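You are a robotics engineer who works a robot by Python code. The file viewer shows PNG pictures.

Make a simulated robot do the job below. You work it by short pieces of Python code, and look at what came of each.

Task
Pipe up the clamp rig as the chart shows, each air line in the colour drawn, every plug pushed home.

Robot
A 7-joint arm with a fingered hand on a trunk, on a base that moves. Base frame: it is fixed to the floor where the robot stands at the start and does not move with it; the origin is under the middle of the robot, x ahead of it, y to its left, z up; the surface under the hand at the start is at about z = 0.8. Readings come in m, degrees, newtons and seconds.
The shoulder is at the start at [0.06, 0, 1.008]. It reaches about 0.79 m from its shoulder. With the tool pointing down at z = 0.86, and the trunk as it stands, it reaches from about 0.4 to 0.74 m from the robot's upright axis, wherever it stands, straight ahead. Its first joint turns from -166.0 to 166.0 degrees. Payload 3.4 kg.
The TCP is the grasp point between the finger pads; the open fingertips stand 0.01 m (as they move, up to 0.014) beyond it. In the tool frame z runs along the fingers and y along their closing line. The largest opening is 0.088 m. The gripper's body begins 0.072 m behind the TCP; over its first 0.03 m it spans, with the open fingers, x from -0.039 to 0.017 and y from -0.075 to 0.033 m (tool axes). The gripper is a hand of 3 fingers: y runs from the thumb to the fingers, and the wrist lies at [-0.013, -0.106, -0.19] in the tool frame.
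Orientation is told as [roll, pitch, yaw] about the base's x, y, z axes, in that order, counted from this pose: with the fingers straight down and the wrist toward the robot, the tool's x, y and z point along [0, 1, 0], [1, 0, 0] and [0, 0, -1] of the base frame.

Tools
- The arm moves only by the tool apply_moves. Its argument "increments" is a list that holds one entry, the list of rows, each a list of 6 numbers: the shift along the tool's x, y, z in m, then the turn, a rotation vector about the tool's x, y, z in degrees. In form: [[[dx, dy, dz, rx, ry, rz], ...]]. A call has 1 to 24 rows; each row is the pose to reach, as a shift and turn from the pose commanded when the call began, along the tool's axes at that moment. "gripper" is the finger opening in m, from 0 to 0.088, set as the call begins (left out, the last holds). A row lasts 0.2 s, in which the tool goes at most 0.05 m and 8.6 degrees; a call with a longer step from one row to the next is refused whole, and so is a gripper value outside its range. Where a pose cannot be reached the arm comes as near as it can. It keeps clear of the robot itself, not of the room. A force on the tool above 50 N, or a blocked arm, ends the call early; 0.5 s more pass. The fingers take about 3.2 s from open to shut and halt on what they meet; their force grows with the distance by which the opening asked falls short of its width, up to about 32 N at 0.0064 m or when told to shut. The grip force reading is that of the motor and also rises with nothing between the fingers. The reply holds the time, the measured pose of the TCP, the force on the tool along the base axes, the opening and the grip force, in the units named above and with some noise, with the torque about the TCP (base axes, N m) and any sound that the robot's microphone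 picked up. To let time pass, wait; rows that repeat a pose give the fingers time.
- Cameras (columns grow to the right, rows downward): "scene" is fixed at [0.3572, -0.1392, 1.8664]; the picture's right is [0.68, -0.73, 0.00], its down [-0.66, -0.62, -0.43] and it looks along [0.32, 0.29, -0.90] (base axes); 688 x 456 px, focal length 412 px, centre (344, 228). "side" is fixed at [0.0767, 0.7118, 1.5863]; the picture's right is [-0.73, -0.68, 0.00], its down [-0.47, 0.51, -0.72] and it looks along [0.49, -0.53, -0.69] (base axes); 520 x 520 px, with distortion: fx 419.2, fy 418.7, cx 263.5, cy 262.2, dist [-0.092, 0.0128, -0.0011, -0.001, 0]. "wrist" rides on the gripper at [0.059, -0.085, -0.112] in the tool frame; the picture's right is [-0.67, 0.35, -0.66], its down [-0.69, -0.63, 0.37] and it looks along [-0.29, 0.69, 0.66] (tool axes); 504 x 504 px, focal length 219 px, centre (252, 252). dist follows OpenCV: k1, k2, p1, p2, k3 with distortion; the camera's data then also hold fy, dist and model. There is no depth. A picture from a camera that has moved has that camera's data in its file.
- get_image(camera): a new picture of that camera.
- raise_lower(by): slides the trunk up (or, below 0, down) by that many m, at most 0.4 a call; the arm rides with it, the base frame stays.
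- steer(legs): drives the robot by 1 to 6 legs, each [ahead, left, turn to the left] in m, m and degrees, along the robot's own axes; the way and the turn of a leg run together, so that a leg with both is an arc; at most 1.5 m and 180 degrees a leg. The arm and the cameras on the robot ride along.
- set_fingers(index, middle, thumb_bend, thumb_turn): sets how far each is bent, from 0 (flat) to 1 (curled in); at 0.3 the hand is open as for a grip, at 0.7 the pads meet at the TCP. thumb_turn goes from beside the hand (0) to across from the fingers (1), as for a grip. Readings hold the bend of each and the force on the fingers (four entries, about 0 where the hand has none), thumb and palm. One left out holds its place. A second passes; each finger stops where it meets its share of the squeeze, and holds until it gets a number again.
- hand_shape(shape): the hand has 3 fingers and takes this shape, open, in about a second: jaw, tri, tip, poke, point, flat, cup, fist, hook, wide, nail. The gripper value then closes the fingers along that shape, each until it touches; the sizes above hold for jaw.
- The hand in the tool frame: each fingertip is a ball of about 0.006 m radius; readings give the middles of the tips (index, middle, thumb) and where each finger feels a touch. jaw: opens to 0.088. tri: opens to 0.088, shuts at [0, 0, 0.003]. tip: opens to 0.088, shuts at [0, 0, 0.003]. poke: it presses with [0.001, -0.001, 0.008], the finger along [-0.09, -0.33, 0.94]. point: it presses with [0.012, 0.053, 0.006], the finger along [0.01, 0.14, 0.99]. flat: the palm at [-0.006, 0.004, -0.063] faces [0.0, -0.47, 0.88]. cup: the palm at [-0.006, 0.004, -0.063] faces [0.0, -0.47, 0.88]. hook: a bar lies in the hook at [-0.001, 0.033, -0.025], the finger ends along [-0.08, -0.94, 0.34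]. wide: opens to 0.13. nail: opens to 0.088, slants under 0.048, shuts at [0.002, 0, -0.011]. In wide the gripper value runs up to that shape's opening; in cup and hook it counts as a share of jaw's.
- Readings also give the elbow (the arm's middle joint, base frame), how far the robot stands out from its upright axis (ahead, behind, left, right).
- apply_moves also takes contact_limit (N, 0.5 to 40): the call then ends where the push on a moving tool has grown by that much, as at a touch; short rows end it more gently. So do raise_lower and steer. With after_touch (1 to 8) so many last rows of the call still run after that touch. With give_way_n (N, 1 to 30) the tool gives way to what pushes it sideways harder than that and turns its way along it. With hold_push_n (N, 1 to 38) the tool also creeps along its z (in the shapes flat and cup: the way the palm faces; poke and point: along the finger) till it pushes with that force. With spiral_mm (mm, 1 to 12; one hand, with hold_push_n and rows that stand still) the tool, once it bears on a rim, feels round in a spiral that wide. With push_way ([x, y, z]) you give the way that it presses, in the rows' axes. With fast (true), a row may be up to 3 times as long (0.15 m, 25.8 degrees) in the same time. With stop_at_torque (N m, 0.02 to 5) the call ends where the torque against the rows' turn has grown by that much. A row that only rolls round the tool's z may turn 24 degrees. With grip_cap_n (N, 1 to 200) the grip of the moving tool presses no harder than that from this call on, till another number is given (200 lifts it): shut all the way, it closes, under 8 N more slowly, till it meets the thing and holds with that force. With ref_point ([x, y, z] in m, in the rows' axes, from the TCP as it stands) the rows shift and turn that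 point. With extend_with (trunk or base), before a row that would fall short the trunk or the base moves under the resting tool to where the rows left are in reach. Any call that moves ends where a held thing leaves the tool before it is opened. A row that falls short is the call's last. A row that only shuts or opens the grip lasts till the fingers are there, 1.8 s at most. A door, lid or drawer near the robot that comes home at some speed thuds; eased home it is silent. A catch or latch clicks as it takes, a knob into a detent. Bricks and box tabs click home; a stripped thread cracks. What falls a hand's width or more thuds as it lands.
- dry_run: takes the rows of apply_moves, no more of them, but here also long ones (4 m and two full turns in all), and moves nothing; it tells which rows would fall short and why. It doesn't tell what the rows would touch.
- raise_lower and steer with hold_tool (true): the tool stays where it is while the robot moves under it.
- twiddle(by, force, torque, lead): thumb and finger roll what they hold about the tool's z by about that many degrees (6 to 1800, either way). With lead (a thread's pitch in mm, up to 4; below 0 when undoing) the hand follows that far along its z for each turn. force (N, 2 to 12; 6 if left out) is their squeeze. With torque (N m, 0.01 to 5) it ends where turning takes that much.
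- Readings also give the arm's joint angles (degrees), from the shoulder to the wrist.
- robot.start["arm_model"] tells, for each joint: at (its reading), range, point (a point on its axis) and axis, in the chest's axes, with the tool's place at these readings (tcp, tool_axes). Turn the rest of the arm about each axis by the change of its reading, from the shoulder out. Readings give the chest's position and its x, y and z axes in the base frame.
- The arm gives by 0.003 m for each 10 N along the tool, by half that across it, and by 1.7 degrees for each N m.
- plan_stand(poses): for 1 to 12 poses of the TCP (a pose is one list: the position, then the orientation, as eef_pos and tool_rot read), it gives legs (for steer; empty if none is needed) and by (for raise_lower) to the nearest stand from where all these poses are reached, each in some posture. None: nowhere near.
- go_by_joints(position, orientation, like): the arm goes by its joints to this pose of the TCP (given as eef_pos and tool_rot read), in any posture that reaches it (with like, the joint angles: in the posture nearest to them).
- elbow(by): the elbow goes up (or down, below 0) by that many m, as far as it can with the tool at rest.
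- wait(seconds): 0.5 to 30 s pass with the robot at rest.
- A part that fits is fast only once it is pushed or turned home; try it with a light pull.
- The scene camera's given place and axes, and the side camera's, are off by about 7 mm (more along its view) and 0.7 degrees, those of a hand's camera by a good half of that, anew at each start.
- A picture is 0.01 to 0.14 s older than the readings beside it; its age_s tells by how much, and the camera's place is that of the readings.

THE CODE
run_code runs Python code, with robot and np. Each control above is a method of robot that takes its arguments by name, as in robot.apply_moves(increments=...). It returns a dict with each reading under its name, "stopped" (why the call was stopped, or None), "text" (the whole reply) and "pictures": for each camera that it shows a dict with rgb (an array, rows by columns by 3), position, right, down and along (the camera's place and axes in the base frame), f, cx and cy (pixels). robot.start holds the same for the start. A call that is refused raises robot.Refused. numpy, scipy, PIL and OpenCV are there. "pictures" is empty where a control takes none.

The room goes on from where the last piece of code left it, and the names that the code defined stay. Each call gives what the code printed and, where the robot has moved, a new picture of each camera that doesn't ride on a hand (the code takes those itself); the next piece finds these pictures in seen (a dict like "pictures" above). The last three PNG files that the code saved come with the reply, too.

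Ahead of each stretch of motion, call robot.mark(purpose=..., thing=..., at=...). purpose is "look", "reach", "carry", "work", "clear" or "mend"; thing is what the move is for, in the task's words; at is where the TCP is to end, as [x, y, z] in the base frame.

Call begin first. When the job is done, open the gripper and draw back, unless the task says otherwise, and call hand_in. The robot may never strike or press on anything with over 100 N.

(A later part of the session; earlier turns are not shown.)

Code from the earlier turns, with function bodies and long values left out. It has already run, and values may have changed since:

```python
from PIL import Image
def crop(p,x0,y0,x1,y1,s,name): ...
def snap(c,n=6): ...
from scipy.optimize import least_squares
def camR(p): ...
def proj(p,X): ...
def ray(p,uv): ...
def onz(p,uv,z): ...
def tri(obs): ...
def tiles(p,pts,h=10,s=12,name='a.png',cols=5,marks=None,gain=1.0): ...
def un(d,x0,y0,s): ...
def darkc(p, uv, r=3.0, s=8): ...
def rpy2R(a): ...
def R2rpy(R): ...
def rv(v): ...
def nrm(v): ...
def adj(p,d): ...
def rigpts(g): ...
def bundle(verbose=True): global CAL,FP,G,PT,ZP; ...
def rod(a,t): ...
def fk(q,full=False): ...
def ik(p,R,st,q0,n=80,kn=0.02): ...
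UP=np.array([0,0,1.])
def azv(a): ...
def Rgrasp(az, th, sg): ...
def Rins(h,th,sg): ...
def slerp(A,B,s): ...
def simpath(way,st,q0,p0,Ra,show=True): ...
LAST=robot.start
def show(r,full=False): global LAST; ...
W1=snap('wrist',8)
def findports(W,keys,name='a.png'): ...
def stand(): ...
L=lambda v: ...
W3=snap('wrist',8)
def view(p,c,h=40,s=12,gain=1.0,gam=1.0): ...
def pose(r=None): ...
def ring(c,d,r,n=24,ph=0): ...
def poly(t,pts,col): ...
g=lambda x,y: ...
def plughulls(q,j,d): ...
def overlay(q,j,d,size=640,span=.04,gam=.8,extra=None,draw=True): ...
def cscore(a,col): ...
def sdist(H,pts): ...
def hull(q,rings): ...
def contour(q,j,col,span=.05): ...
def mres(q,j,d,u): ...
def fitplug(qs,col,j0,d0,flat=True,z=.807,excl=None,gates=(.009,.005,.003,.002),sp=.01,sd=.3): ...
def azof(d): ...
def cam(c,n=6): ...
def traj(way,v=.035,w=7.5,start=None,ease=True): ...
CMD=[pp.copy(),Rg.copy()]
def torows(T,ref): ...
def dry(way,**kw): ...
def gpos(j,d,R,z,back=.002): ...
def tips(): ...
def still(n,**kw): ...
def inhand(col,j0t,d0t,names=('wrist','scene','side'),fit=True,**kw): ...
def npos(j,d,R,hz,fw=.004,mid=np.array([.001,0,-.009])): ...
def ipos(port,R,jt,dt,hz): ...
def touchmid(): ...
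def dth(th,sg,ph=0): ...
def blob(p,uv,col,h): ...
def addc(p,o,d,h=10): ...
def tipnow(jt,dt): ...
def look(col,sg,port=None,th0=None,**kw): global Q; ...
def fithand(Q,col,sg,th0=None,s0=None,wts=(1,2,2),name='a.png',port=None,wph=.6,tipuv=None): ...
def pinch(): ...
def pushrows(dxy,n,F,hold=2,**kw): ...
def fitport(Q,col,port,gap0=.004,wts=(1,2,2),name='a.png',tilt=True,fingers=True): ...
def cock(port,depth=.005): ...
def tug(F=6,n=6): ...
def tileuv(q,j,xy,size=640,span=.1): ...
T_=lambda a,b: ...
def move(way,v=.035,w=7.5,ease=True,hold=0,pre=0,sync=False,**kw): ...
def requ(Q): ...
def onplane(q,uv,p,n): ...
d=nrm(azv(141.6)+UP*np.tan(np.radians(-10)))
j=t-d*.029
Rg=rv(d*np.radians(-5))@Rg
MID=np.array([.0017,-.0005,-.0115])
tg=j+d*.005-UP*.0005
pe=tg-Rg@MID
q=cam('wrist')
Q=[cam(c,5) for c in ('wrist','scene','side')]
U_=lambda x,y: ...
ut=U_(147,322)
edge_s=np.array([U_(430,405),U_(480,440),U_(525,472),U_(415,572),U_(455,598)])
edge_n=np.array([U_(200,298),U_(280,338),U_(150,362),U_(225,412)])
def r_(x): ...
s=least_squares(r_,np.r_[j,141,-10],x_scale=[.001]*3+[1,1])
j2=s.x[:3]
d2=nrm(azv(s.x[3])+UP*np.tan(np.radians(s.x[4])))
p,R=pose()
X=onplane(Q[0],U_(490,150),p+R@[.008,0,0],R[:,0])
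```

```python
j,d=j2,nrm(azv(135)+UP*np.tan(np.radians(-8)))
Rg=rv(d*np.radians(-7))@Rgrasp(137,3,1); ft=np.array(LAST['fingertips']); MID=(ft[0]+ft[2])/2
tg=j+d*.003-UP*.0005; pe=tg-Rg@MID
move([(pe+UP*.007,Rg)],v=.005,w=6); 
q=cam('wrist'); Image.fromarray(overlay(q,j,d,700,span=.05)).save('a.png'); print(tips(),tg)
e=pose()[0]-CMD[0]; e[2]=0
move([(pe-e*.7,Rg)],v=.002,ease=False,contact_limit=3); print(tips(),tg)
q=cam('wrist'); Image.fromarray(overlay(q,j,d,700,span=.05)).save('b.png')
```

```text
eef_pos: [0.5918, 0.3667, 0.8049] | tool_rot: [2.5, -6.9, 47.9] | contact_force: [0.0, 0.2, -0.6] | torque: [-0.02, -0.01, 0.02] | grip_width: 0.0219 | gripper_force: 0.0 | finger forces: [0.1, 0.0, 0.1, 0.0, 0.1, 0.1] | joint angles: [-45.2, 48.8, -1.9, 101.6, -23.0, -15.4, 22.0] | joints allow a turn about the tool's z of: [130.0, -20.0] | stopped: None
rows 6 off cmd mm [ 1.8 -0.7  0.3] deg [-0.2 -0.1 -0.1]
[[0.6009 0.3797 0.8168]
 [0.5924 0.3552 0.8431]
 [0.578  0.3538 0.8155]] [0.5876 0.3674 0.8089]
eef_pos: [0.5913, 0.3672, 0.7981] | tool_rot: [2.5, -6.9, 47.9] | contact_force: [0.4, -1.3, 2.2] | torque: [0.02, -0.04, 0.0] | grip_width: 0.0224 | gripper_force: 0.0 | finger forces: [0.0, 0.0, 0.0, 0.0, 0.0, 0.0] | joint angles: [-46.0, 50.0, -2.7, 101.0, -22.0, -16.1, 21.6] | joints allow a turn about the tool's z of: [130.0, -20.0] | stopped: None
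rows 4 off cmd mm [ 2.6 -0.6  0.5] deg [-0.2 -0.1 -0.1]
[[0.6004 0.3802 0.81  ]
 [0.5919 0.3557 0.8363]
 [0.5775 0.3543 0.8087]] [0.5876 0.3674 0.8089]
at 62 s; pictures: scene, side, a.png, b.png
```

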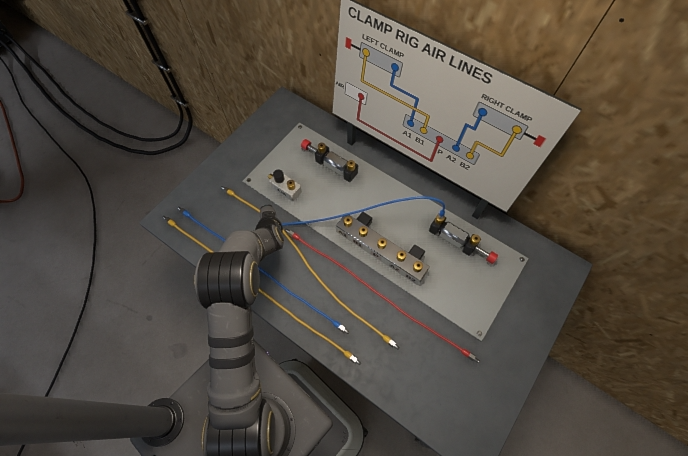

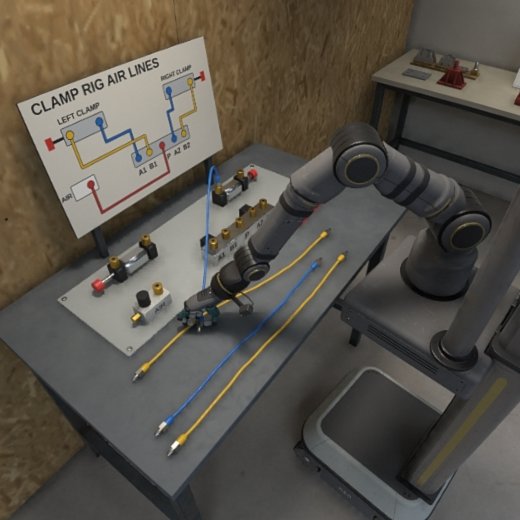

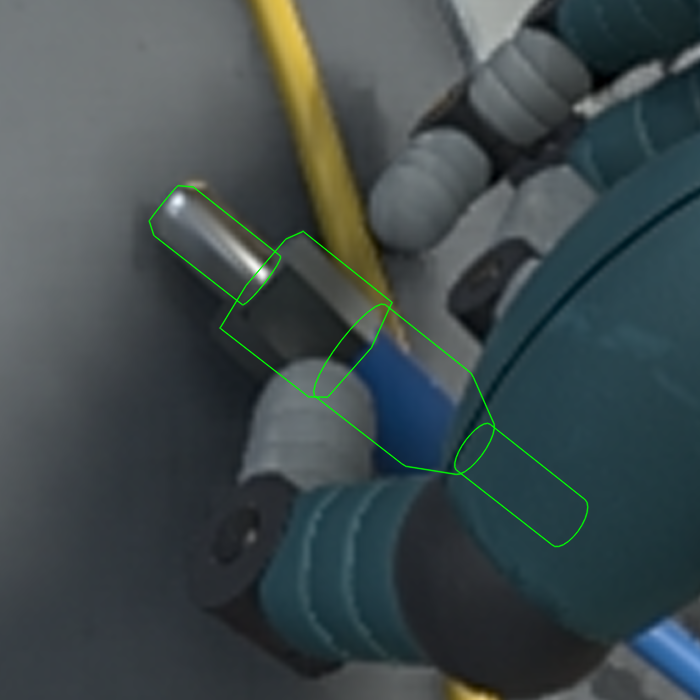

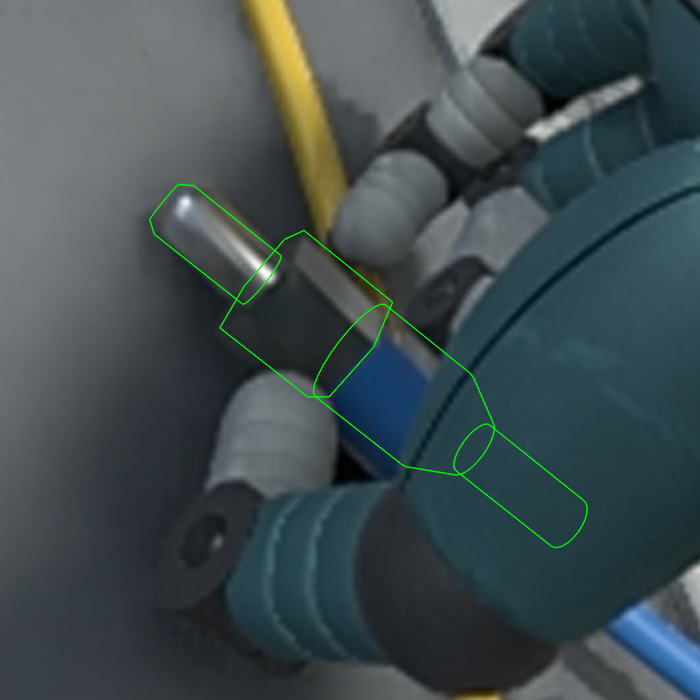

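```python
Rg2=rv(UP*np.radians(-5))@Rg; c=CMD[0]+Rg@MID+[-.002,-.001,-.0025]
move([(c-Rg2@MID,Rg2)],v=.0015,w=2.5,ease=False); print(tips())
r=still(4,gripper=0.0,grip_cap_n=5,hold_push_n=3,push_way=L(Rg2.T@-UP)); print(r['fingertips'],tips())
q=cam('wrist'); Image.fromarray(overlay(q,j,d,800,span=.05)).save('b.png')
```

```text
eef_pos: [0.5894, 0.3688, 0.7983] | tool_rot: [2.5, -7.4, 42.8] | contact_force: [1.1, 2.7, 4.6] | torque: [0.02, -0.04, 0.02] | grip_width: 0.0236 | gripper_force: 0.0 | finger forces: [0.0, 0.0, 0.0, 0.0, 0.0, 0.0] | joint angles: [-53.1, 50.1, -8.7, 102.3, -12.3, -17.0, 21.4] | joints allow a turn about the tool's z of: [120.0, -20.0] | stopped: None
rows 3 off cmd mm [2.7 2.2 3.2] deg [ 0.2 -0.5 -0.2]
[[0.6004 0.3807 0.8104]
 [0.5888 0.357  0.8364]
 [0.5744 0.3572 0.8087]]
eef_pos: [0.5882, 0.3669, 0.7978] | tool_rot: [2.5, -7.2, 42.8] | contact_force: [1.0, 0.9, 2.4] | mean force: [0.9, 0.81, 2.62] | torque: [0.03, 0.02, 0.0] | grip_width: 0.0139 | gripper_force: 5.2 | finger forces: [1.7, 0.1, 0.0, 0.0, 2.1, 0.0] | touch: [[0.0032, 0.0079, -0.0116], -, [0.0031, -0.0059, -0.013]] | joint angles: [-53.1, 50.0, -8.7, 102.4, -12.3, -16.7, 21.4] | joints allow a turn about the tool's z of: [120.0, -20.0] | stopped: None
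[[0.0025, 0.0118, -0.0114], [-0.007, -0.003, -0.0468], [0.0028, -0.0112, -0.012]] [[0.5944 0.3753 0.8107]
 [0.5879 0.3543 0.8435]
 [0.5774 0.36   0.8084]]
at 66 s; pictures: scene, side, b.png
```

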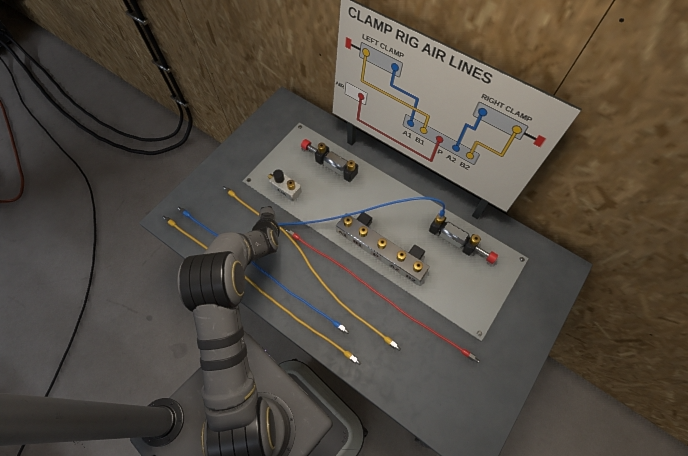

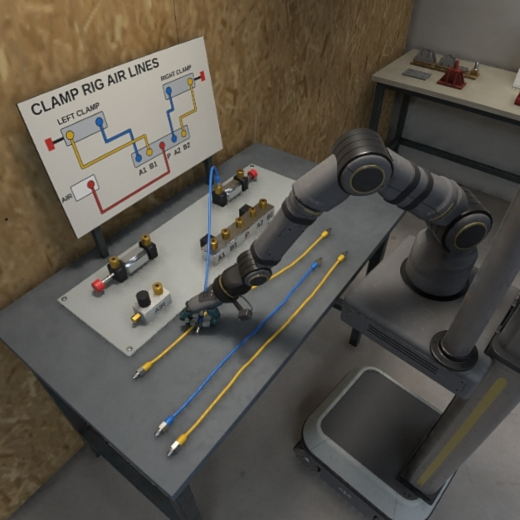

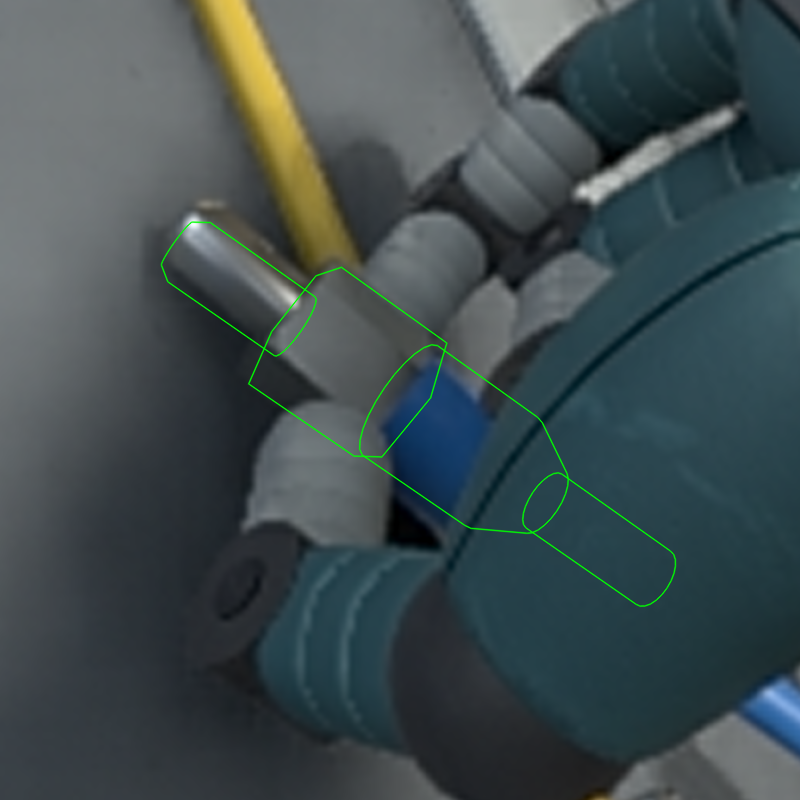

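```python
CMD[:]=pose()
robot.mark(purpose='carry',thing='blue air line plug to port A2',at=L(PT['A2']+[0,0,.01]))
move([(CMD[0]+[0,0,.03],CMD[1])],v=.008,grip_cap_n=200,gripper=0.0,pre=1); print(LAST['fingertips'])
q=cam('wrist'); crop(q,130,180,400,450,3,'a.png')
```

```text
eef_pos: [0.5874, 0.3669, 0.8266] | tool_rot: [2.6, -7.1, 42.8] | contact_force: [-0.4, 0.2, 0.0] | torque: [0.0, -0.01, 0.0] | grip_width: 0.0097 | gripper_force: 32.2 | finger forces: [28.1, 0.1, 0.0, 0.0, 28.5, 0.0] | touch: [[0.0026, 0.0076, -0.0117], -, [0.003, -0.006, -0.0129]] | joint angles: [-52.1, 44.7, -7.6, 104.4, -13.6, -13.5, 21.3] | joints allow a turn about the tool's z of: [120.0, -20.0] | stopped: None
rows 7 off cmd mm [-0.8  0.  -1.2] deg [0.  0.1 0. ]
[[0.0027, 0.011, -0.0115], [-0.007, -0.002, -0.0488], [0.0022, -0.0084, -0.013]]
at 68 s; pictures: scene, side, a.png
```

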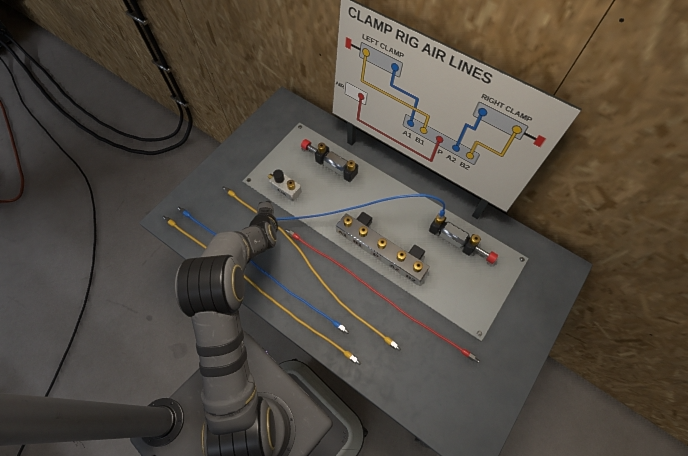

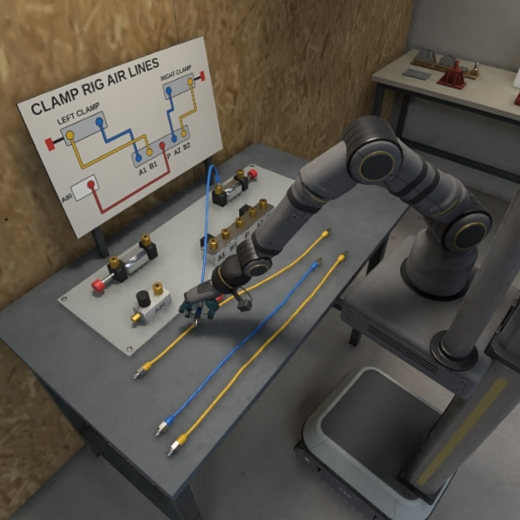

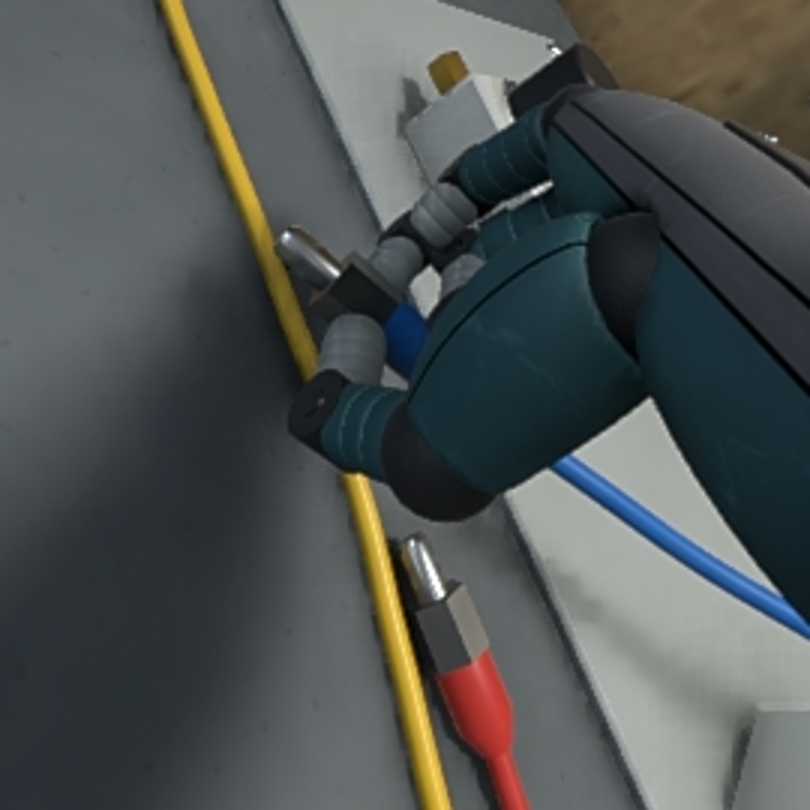

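```python
dt=dth(9,1); ft=np.array(LAST['fingertips']); jt=(ft[0]+ft[2])/2-dt*.005
Ri=Rins(0,10,1); p0,Ra=CMD; pe=ipos('A2',Ri,jt,dt,.022)
way=[(p0+[.015,-.05,.06],slerp(Ra,Ri,.18)),((.66,.14,.94),slerp(Ra,Ri,.62)),(pe+[-.015,.012,.02],slerp(Ra,Ri,.96)),(pe,Ri)]
dry(way+[(pe-UP*.04,Ri)])
move(way,v=.03,w=6.5); print(LAST['fingertips'])
Q=[cam(c,5) for c in ('wrist','scene','side')]; p,R=pose()
Image.fromarray(overlay(Q[0],p+R@jt,R@dt,1000,span=.07,extra=[ring(PT['A2'],UP,.011)])).save('a.png')
Image.fromarray(np.hstack([overlay(q,p+R@jt,R@dt,560,span=.07,extra=[ring(PT['A2'],UP,.011)]) for q in Q[1:]])).save('b.png')
```

```text
17 every row is in reach
fingertips at the last pose, as now bent (base frame): [[0.748, 0.032, 0.872], [0.713, 0.019, 0.888], [0.747, 0.012, 0.873]]
eef_pos: [0.7604, 0.0215, 0.9137] | tool_rot: [-79.4, 0.2, 89.8] | contact_force: [0.5, -0.8, -1.5] | torque: [0.0, -0.02, 0.0] | grip_width: 0.0096 | gripper_force: 31.6 | finger forces: [28.0, 0.0, 0.0, 0.0, 29.1, 0.1] | touch: [[0.0036, 0.0085, -0.0123], -, [0.0027, -0.0057, -0.0129]] | joint angles: [-32.9, 62.9, -46.7, 113.2, -28.3, -90.3, -42.3] | joints allow a turn about the tool's z of: [360.0, -160.0] | stopped: None
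rows 17 off cmd mm [ 0.   0.2 -1.2] deg [-0.2  0.6 -0.2]
[[0.0027, 0.011, -0.0115], [-0.007, -0.002, -0.0488], [0.0022, -0.0084, -0.013]]
at 71 s; pictures: scene, side, a.png, b.png
```

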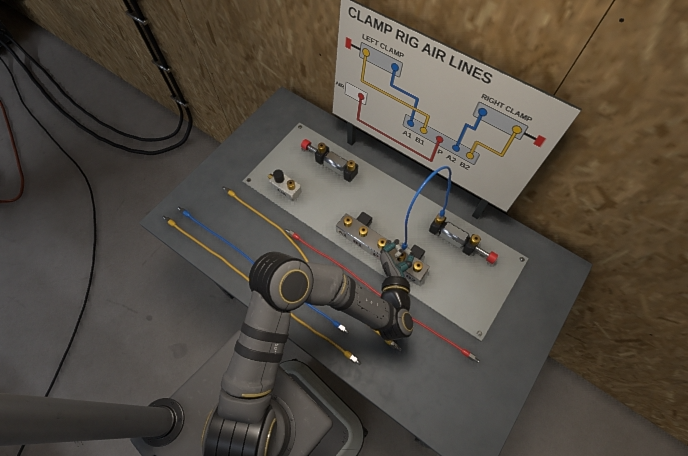

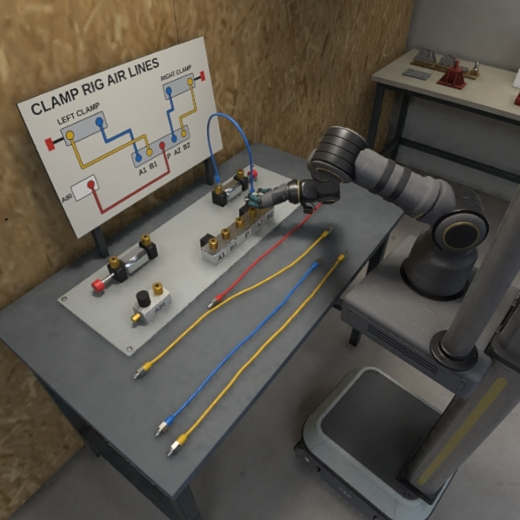

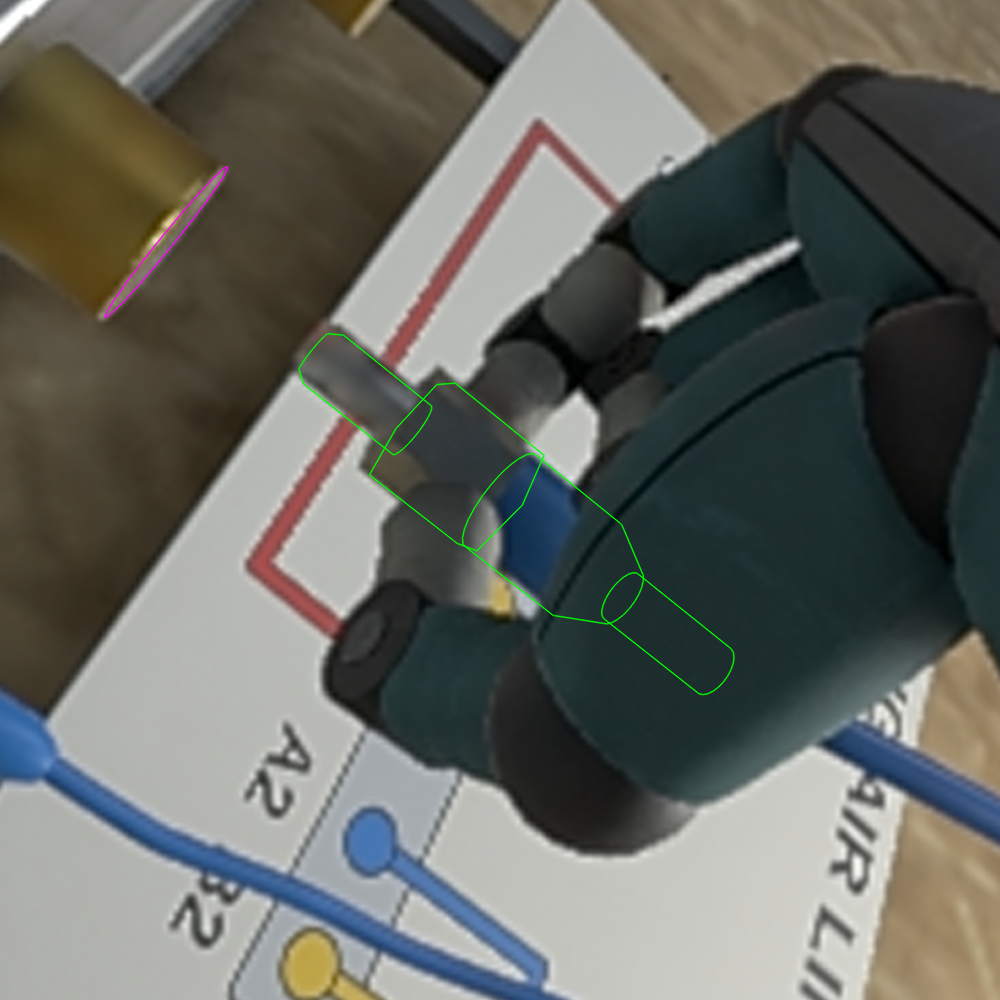

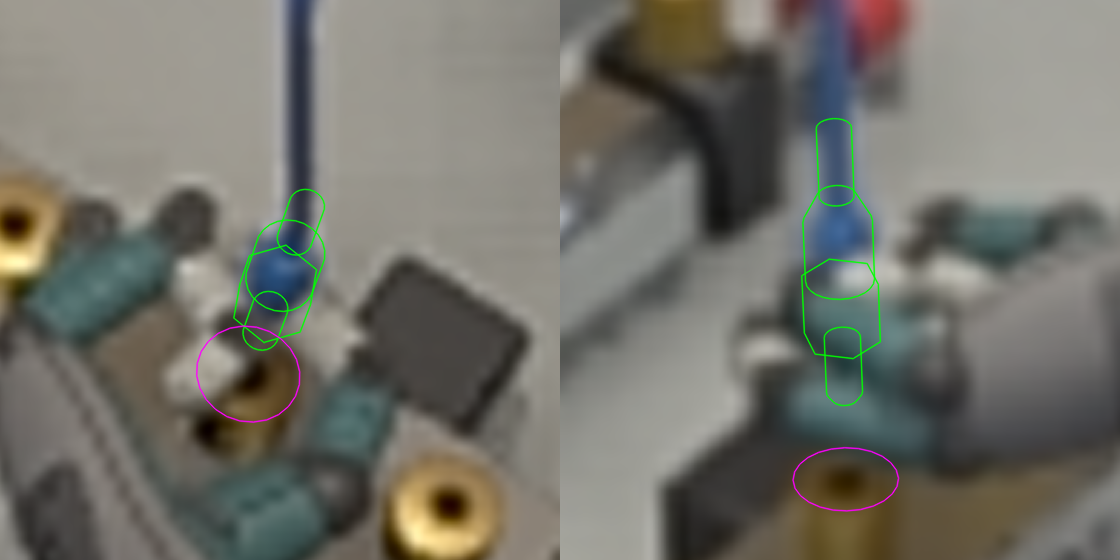

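```python
ut=tileuv(Q[0],p+R@jt,(311,347),1000,.07)
jt,dt=fithand(Q,'B',1,th0=9,s0=4,tipuv=ut,port='A2')
def upright(R,dt,mx=8):
    d=R@dt; ax=np.cross(d,-UP); a=min(np.arcsin(np.linalg.norm(ax)),np.radians(mx)); return rv(nrm(ax)*a)@R
def enter(port,jt,dt,mx=8,depth=.011):
    p,R=pose(); e=p-CMD[0]; Rn=upright(R,dt,mx); Rc=Rn@R.T@CMD[1]
    move([(ipos(port,Rn,jt,dt,.007)-e,Rc)],v=.005,w=4,contact_limit=4)
    t=tipnow(jt,dt)-PT[port]; print('tip-port',(t*1000).round(1))
    c=CMD[0]-np.r_[t[:2],0]
    move([(c-UP*(t[2]-.002),Rc),(c-UP*(t[2]+depth),Rc)],v=.0025,ease=False,contact_limit=5)
    print('tip-port',((tipnow(jt,dt)-PT[port])*1000).round(1),LAST['fingertips'])
robot.mark(purpose='work',thing='blue plug into port A2',at=L(PT['A2']+[.011,0,.011]))
enter('A2',jt,dt); cock('A2')
```

```text
hand fit [ 2.5 -0.   0.4 11.5 -0.8  0.1 -0.1 -0.1  0.1 -1.1 -0.9 -0.8] perp 1.5 n [39, 12, 10] rms 1.21 d [ 0.0164 -0.0178 -0.9997] tip [0.7487 0.0223 0.887 ]
eef_pos: [0.7603, 0.0207, 0.9014] | tool_rot: [-78.9, -0.9, 89.7] | contact_force: [-0.4, 0.6, -0.7] | torque: [-0.02, -0.02, 0.01] | grip_width: 0.0096 | gripper_force: 31.8 | finger forces: [28.1, 0.0, 0.0, 0.0, 29.1, 0.1] | touch: [[0.003, 0.0082, -0.0123], -, [0.0034, -0.0059, -0.0127]] | joint angles: [-31.5, 64.6, -45.1, 112.0, -27.6, -90.9, -42.2] | joints allow a turn about the tool's z of: [360.0, -160.0] | stopped: None
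rows 5 off cmd mm [ 0.8 -0.4 -1.8] deg [-0.1  0.2 -0.3]
tip-port [ 0.9 -0.5  6.2]
eef_pos: [0.7591, 0.0208, 0.8919] | tool_rot: [-78.9, -1.0, 89.7] | contact_force: [-0.7, 1.1, 2.6] | torque: [-0.01, 0.01, 0.01] | grip_width: 0.0095 | gripper_force: 31.9 | finger forces: [28.6, 0.1, 0.0, 0.1, 29.0, 0.0] | touch: [[0.0027, 0.0078, -0.012], -, [0.0022, -0.005, -0.0131]] | joint angles: [-30.9, 65.9, -44.0, 111.3, -26.9, -91.1, -42.9] | joints allow a turn about the tool's z of: [360.0, -160.0] | stopped in row 6: the force on the tool changed by as much as was asked; the commanded pose now lies on the row's line, as far along as the tool got | stopped: stopped in row 6: the force on the tool changed by as much as was asked; the commanded pose now lies on the row's line, as far along as the tool got
rows 7 off cmd mm [0. 0. 0.] deg [0. 0. 0.]
tip-port [-0.3 -0.4 -3.3] [[0.0022, 0.0106, -0.0116], [-0.007, -0.002, -0.0488], [0.0022, -0.0084, -0.013]]
socket moment [-0.046 -0.04   0.022] move top toward [-0.04   0.046  0.   ]
at 75 s; pictures: scene, side, a.png
```

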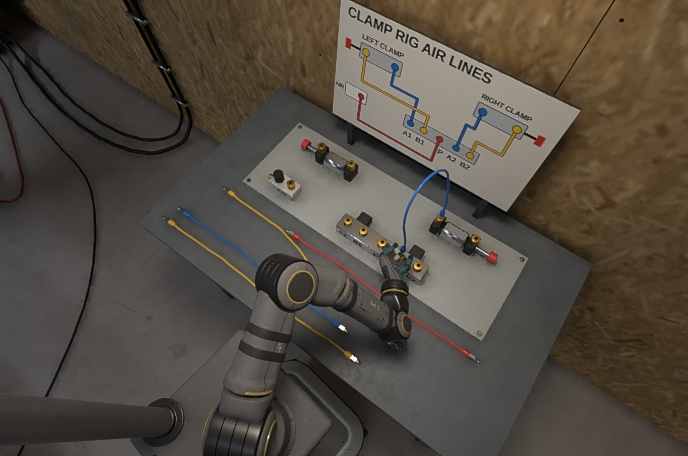

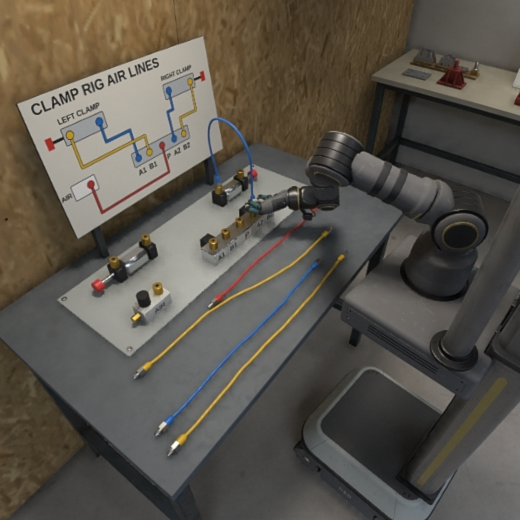

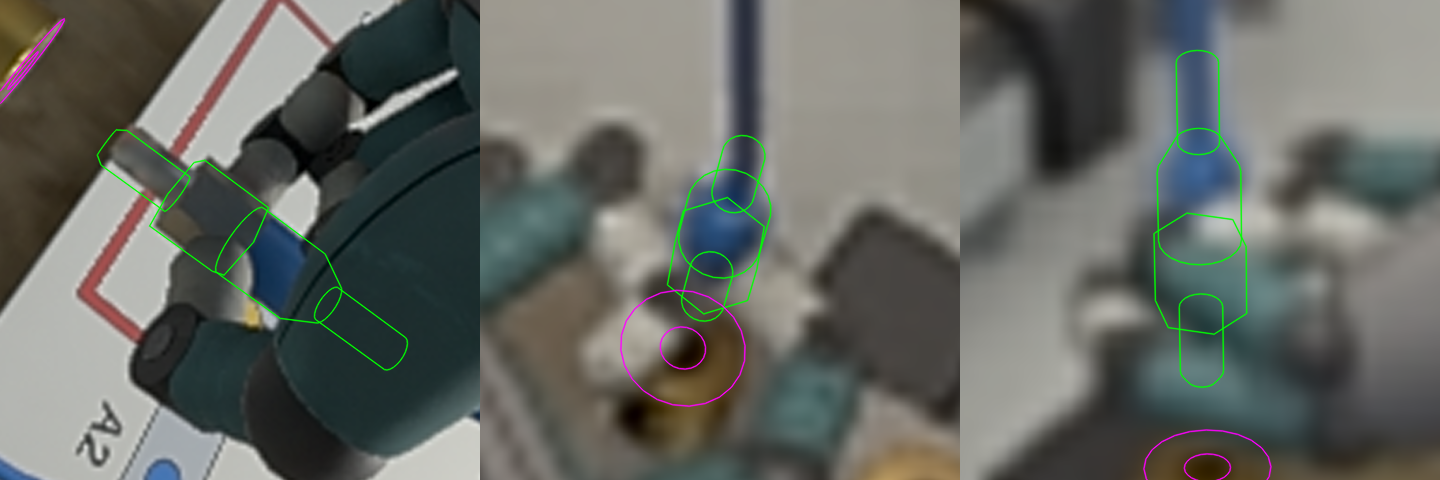

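```python
Q=[cam(c,5) for c in ('wrist','scene','side')]; p,R=pose()
Image.fromarray(np.hstack([overlay(Q[0],p+R@jt,R@dt,760,span=.045,gam=.65,extra=[ring(PT['A2'],UP,.011),ring(PT['A2'],UP,.004)] if dr else None,draw=dr) for dr in (1,0)])).save('a.png')
```

```text
at 75 s; pictures: a.png
```

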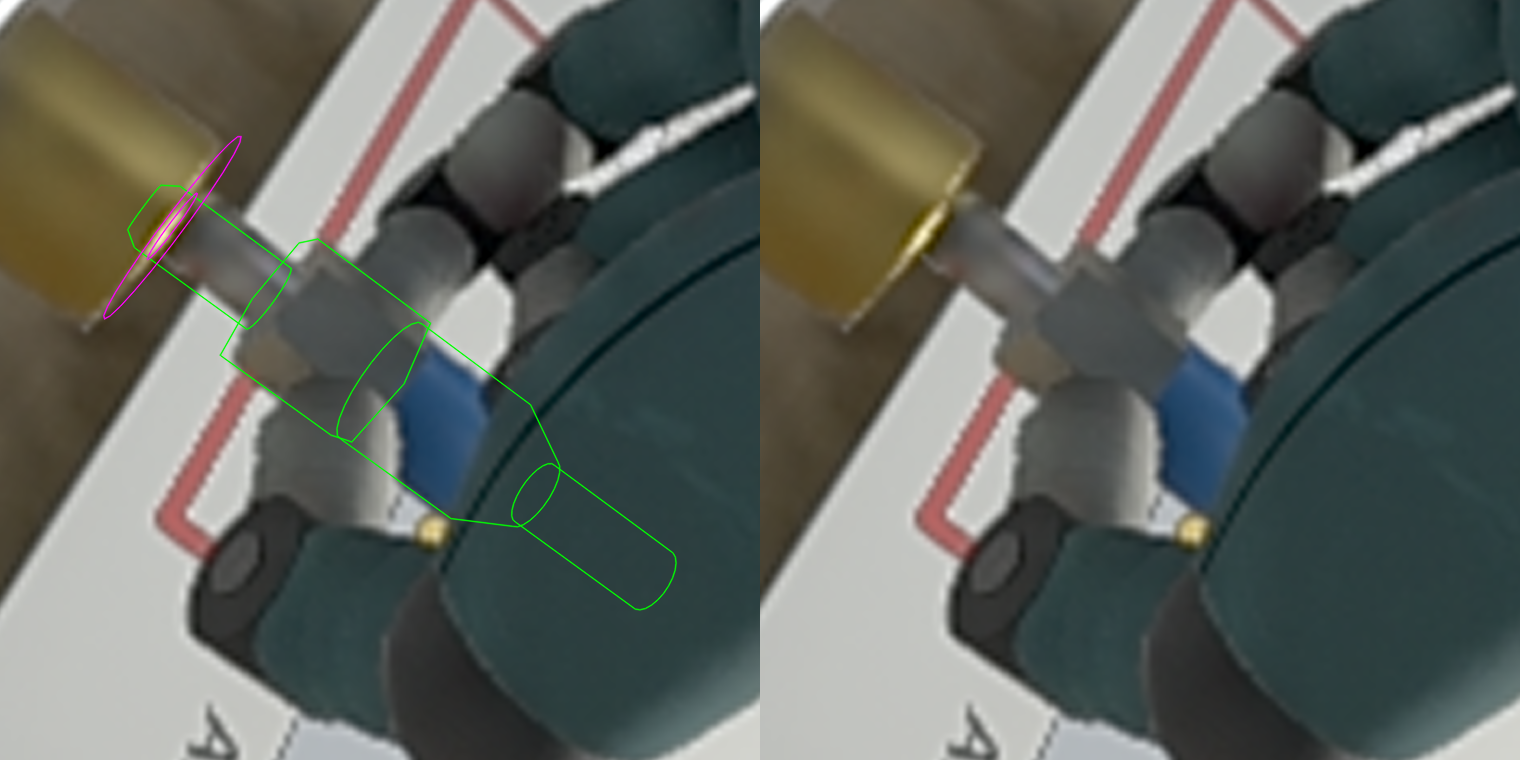

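```python
print((pinch()-PT['A2'])*1000)
c,Rc=CMD; sh=np.array([.0013,-.0015,0])
move([(c+sh+UP*.0015,Rc),(c+sh-UP*.001,Rc),(c+sh-UP*.009,Rc)],v=.002,ease=False,contact_limit=6)
def pic(port,name='a.png'):
    global Q
    Q=[cam(c,5) for c in ('wrist','scene','side')]; p,R=pose(); print('tip-port',((tipnow(jt,dt)-PT[port])*1000).round(1),'pinch-port',((pinch()-PT[port])*1000).round(1),LAST['fingertips'])
    Image.fromarray(np.hstack([overlay(q,p+R@jt,R@dt,540,span=.045,gam=.65,extra=[ring(PT[port],UP,.011)],draw=0) for q in Q])).save(name); cock(port)
pic('A2')
```

```text
[-0.8357 -0.6182 23.5364]
eef_pos: [0.76, 0.0189, 0.887] | tool_rot: [-78.9, -0.9, 89.7] | contact_force: [-0.1, 0.4, -2.3] | torque: [-0.04, -0.04, 0.03] | grip_width: 0.0095 | gripper_force: 31.7 | finger forces: [27.4, 0.1, 0.0, 0.0, 29.0, 0.0] | touch: [[0.0028, 0.0085, -0.0121], -, [0.0026, -0.0058, -0.012]] | joint angles: [-30.1, 66.9, -43.4, 110.3, -26.6, -91.3, -43.3] | joints allow a turn about the tool's z of: [360.0, -160.0] | stopped in row 7: the force on the tool changed by as much as was asked; the commanded pose now lies on the row's line, as far along as the tool got | stopped: stopped in row 7: the force on the tool changed by as much as was asked; the commanded pose now lies on the row's line, as far along as the tool got
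rows 7 off cmd mm [0. 0. 0.] deg [0. 0. 0.]
tip-port [ 0.6 -2.3 -8.2] pinch-port [-0.5 -2.  18.5] [[0.0027, 0.0117, -0.0126], [-0.007, -0.002, -0.0488], [0.0022, -0.0084, -0.013]]
socket moment [-0.041 -0.013  0.035] move top toward [-0.013  0.041  0.   ]
at 77 s; pictures: scene, side, a.png
```

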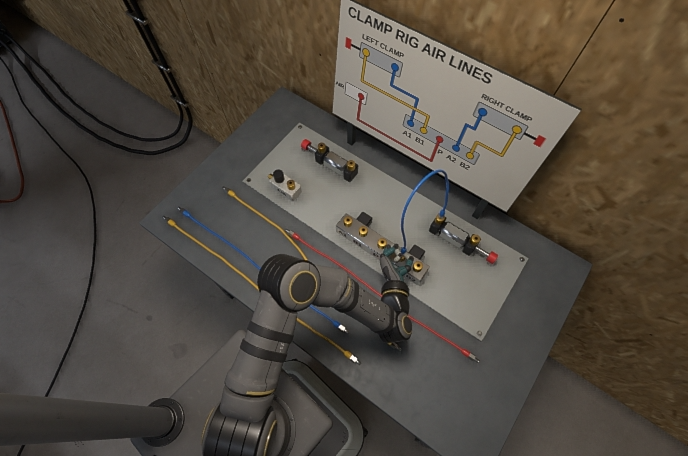

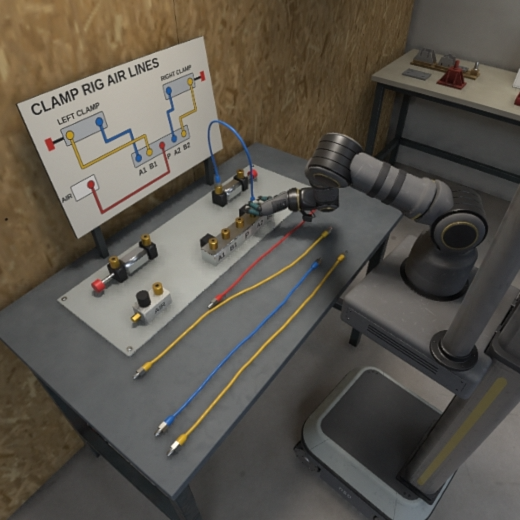

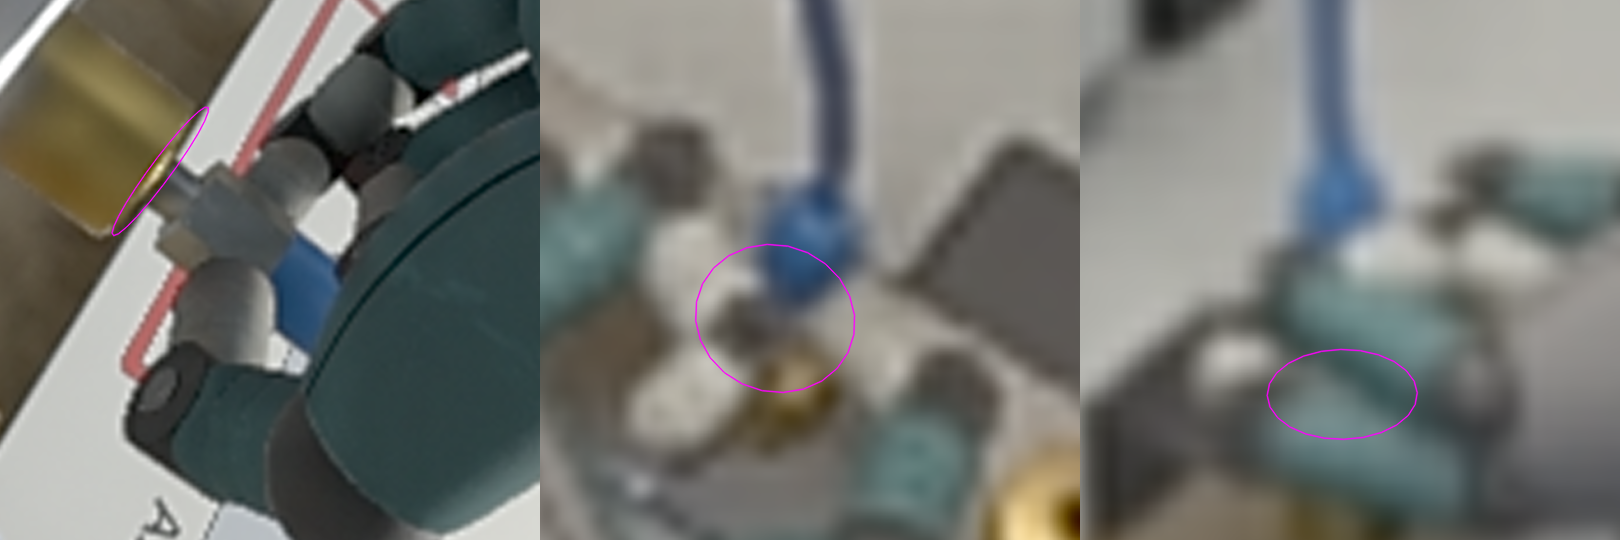

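```python
pushrows(np.array([0,0.0003]),2,20,hold=7); pic('A2')
```

```text
eef_pos: [0.7595, 0.0206, 0.8771] | tool_rot: [-79.3, -1.2, 89.9] | contact_force: [0.8, -0.4, 15.4] | mean force: [0.02, 1.19, 13.75] | torque: [0.05, 0.22, -0.02] | grip_width: 0.0094 | gripper_force: 31.9 | finger forces: [27.9, 0.0, 0.1, 0.1, 29.2, 0.0] | touch: [[0.0019, 0.0092, -0.0115], -, [0.0013, -0.0048, -0.0123]] | joint angles: [-29.2, 68.8, -42.1, 108.9, -25.5, -91.8, -44.1] | joints allow a turn about the tool's z of: [350.0, -160.0] | heard: snap | stopped: None
tip-port [  0.3  -0.5 -18.1] pinch-port [-0.4 -1.3 10.4] [[0.0015, 0.0102, -0.0123], [-0.007, -0.002, -0.0488], [-0.0006, -0.0089, -0.0128]]
socket moment [ 0.016  0.05  -0.014] move top toward [ 0.05  -0.016  0.   ]
at 79 s; pictures: scene, side, a.png
```

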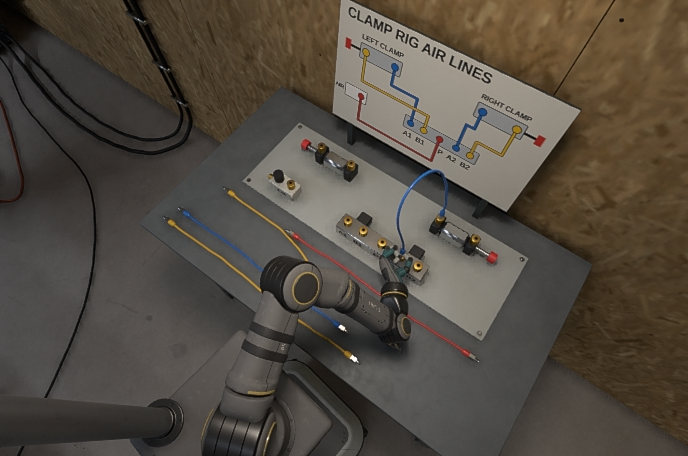

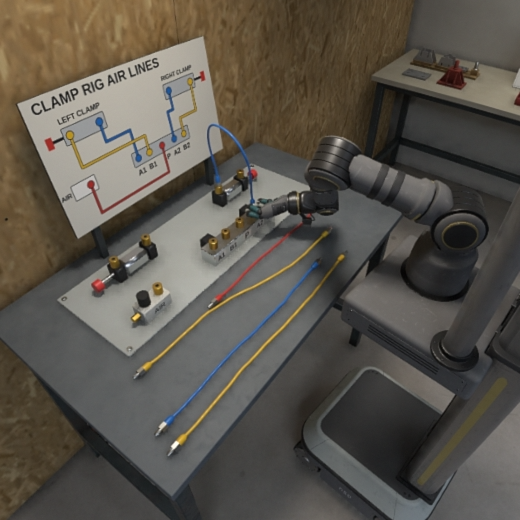

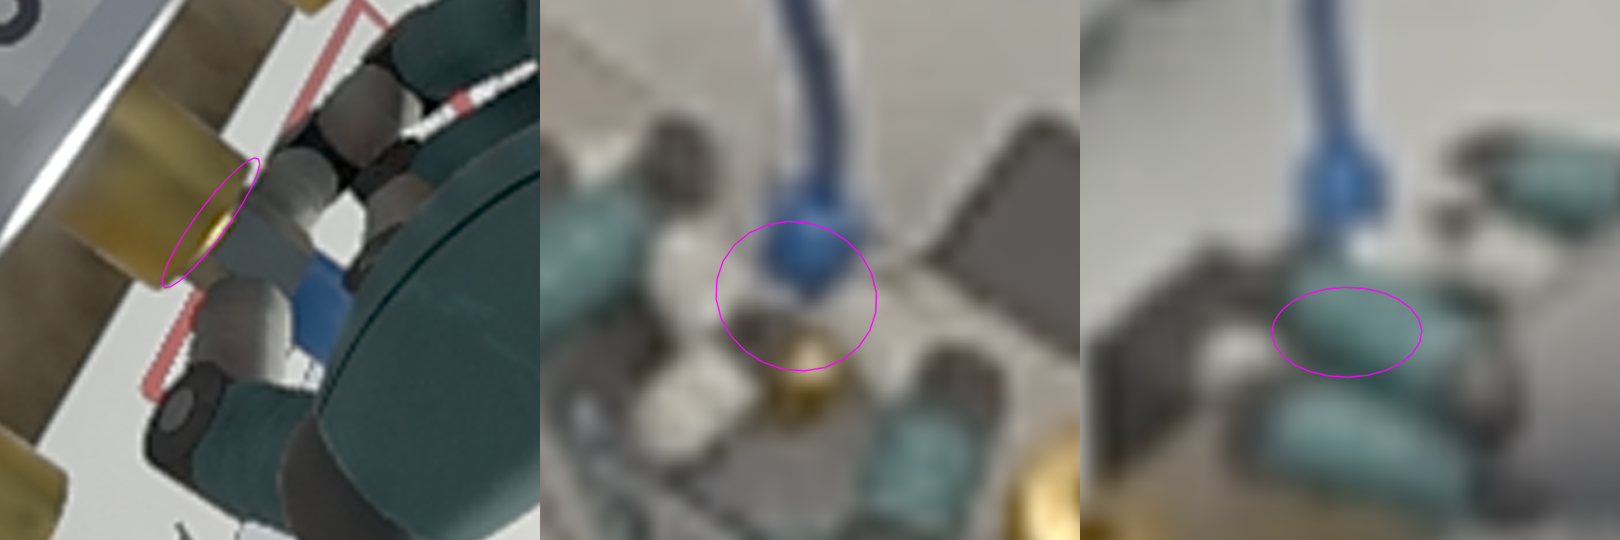

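```python
r=tug(5,6)
def clear(thing,back=.04,up=.02,op=.024):
    p0,Ra=CMD; h=nrm(Ra[:,2]*[1,1,0]); t=p0-h*back+UP*up
    robot.mark(purpose='clear',thing=thing,at=L(t)); return move([(t,Ra)],pre=1,v=.02,gripper=op,sync=True)
if r['contact_force'][2]<-2.5: clear('blue plug in port A2')
Q=[cam(c,5) for c in ('wrist','scene','side')]
crop(Q[0],60,120,360,420,3.5,'a.png')
j,d=fitplug([adj(W1,CAL['wrist']),adj(W3,CAL['wrist'])],'Y',PT['YaRj'],azv(-85))
Image.fromarray(np.hstack([overlay(q,j,d,500,span=.07) for q in Q[1:]])).save('b.png')
```

```text
eef_pos: [0.7612, 0.0199, 0.8821] | tool_rot: [-79.1, -0.7, 89.8] | contact_force: [-0.9, 0.7, -6.6] | mean force: [-0.21, 0.48, -3.18] | torque: [-0.1, -0.12, -0.02] | grip_width: 0.0093 | gripper_force: 32.3 | finger forces: [26.8, 0.0, 0.0, 0.0, 29.2, 0.0] | touch: [[0.0028, 0.0085, -0.0113], -, [0.0048, -0.0054, -0.0128]] | joint angles: [-29.7, 67.5, -42.8, 109.9, -26.2, -91.5, -44.0] | joints allow a turn about the tool's z of: [360.0, -160.0] | stopped: None
pinch rose mm 1.14819907822572
eef_pos: [0.7192, 0.0195, 0.9023] | tool_rot: [-78.8, -1.0, 89.8] | contact_force: [0.0, 0.4, 0.7] | torque: [-0.02, -0.01, -0.05] | grip_width: 0.0231 | gripper_force: 0.0 | finger forces: [0.0, 0.0, 0.0, 0.1, 0.0, 0.0] | joint angles: [-33.1, 61.7, -44.9, 121.4, -28.4, -95.9, -46.1] | joints allow a turn about the tool's z of: [360.0, -170.0] | stopped: None
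rows 6 off cmd mm [-2.  -0.4  0.2] deg [0.3 0.3 0. ]
fit [ 0.5718 -0.0955  0.807 ] az -86.7 el 0.0 n [59, 106] rms 0.67
at 84 s; pictures: scene, side, a.png, b.png
```

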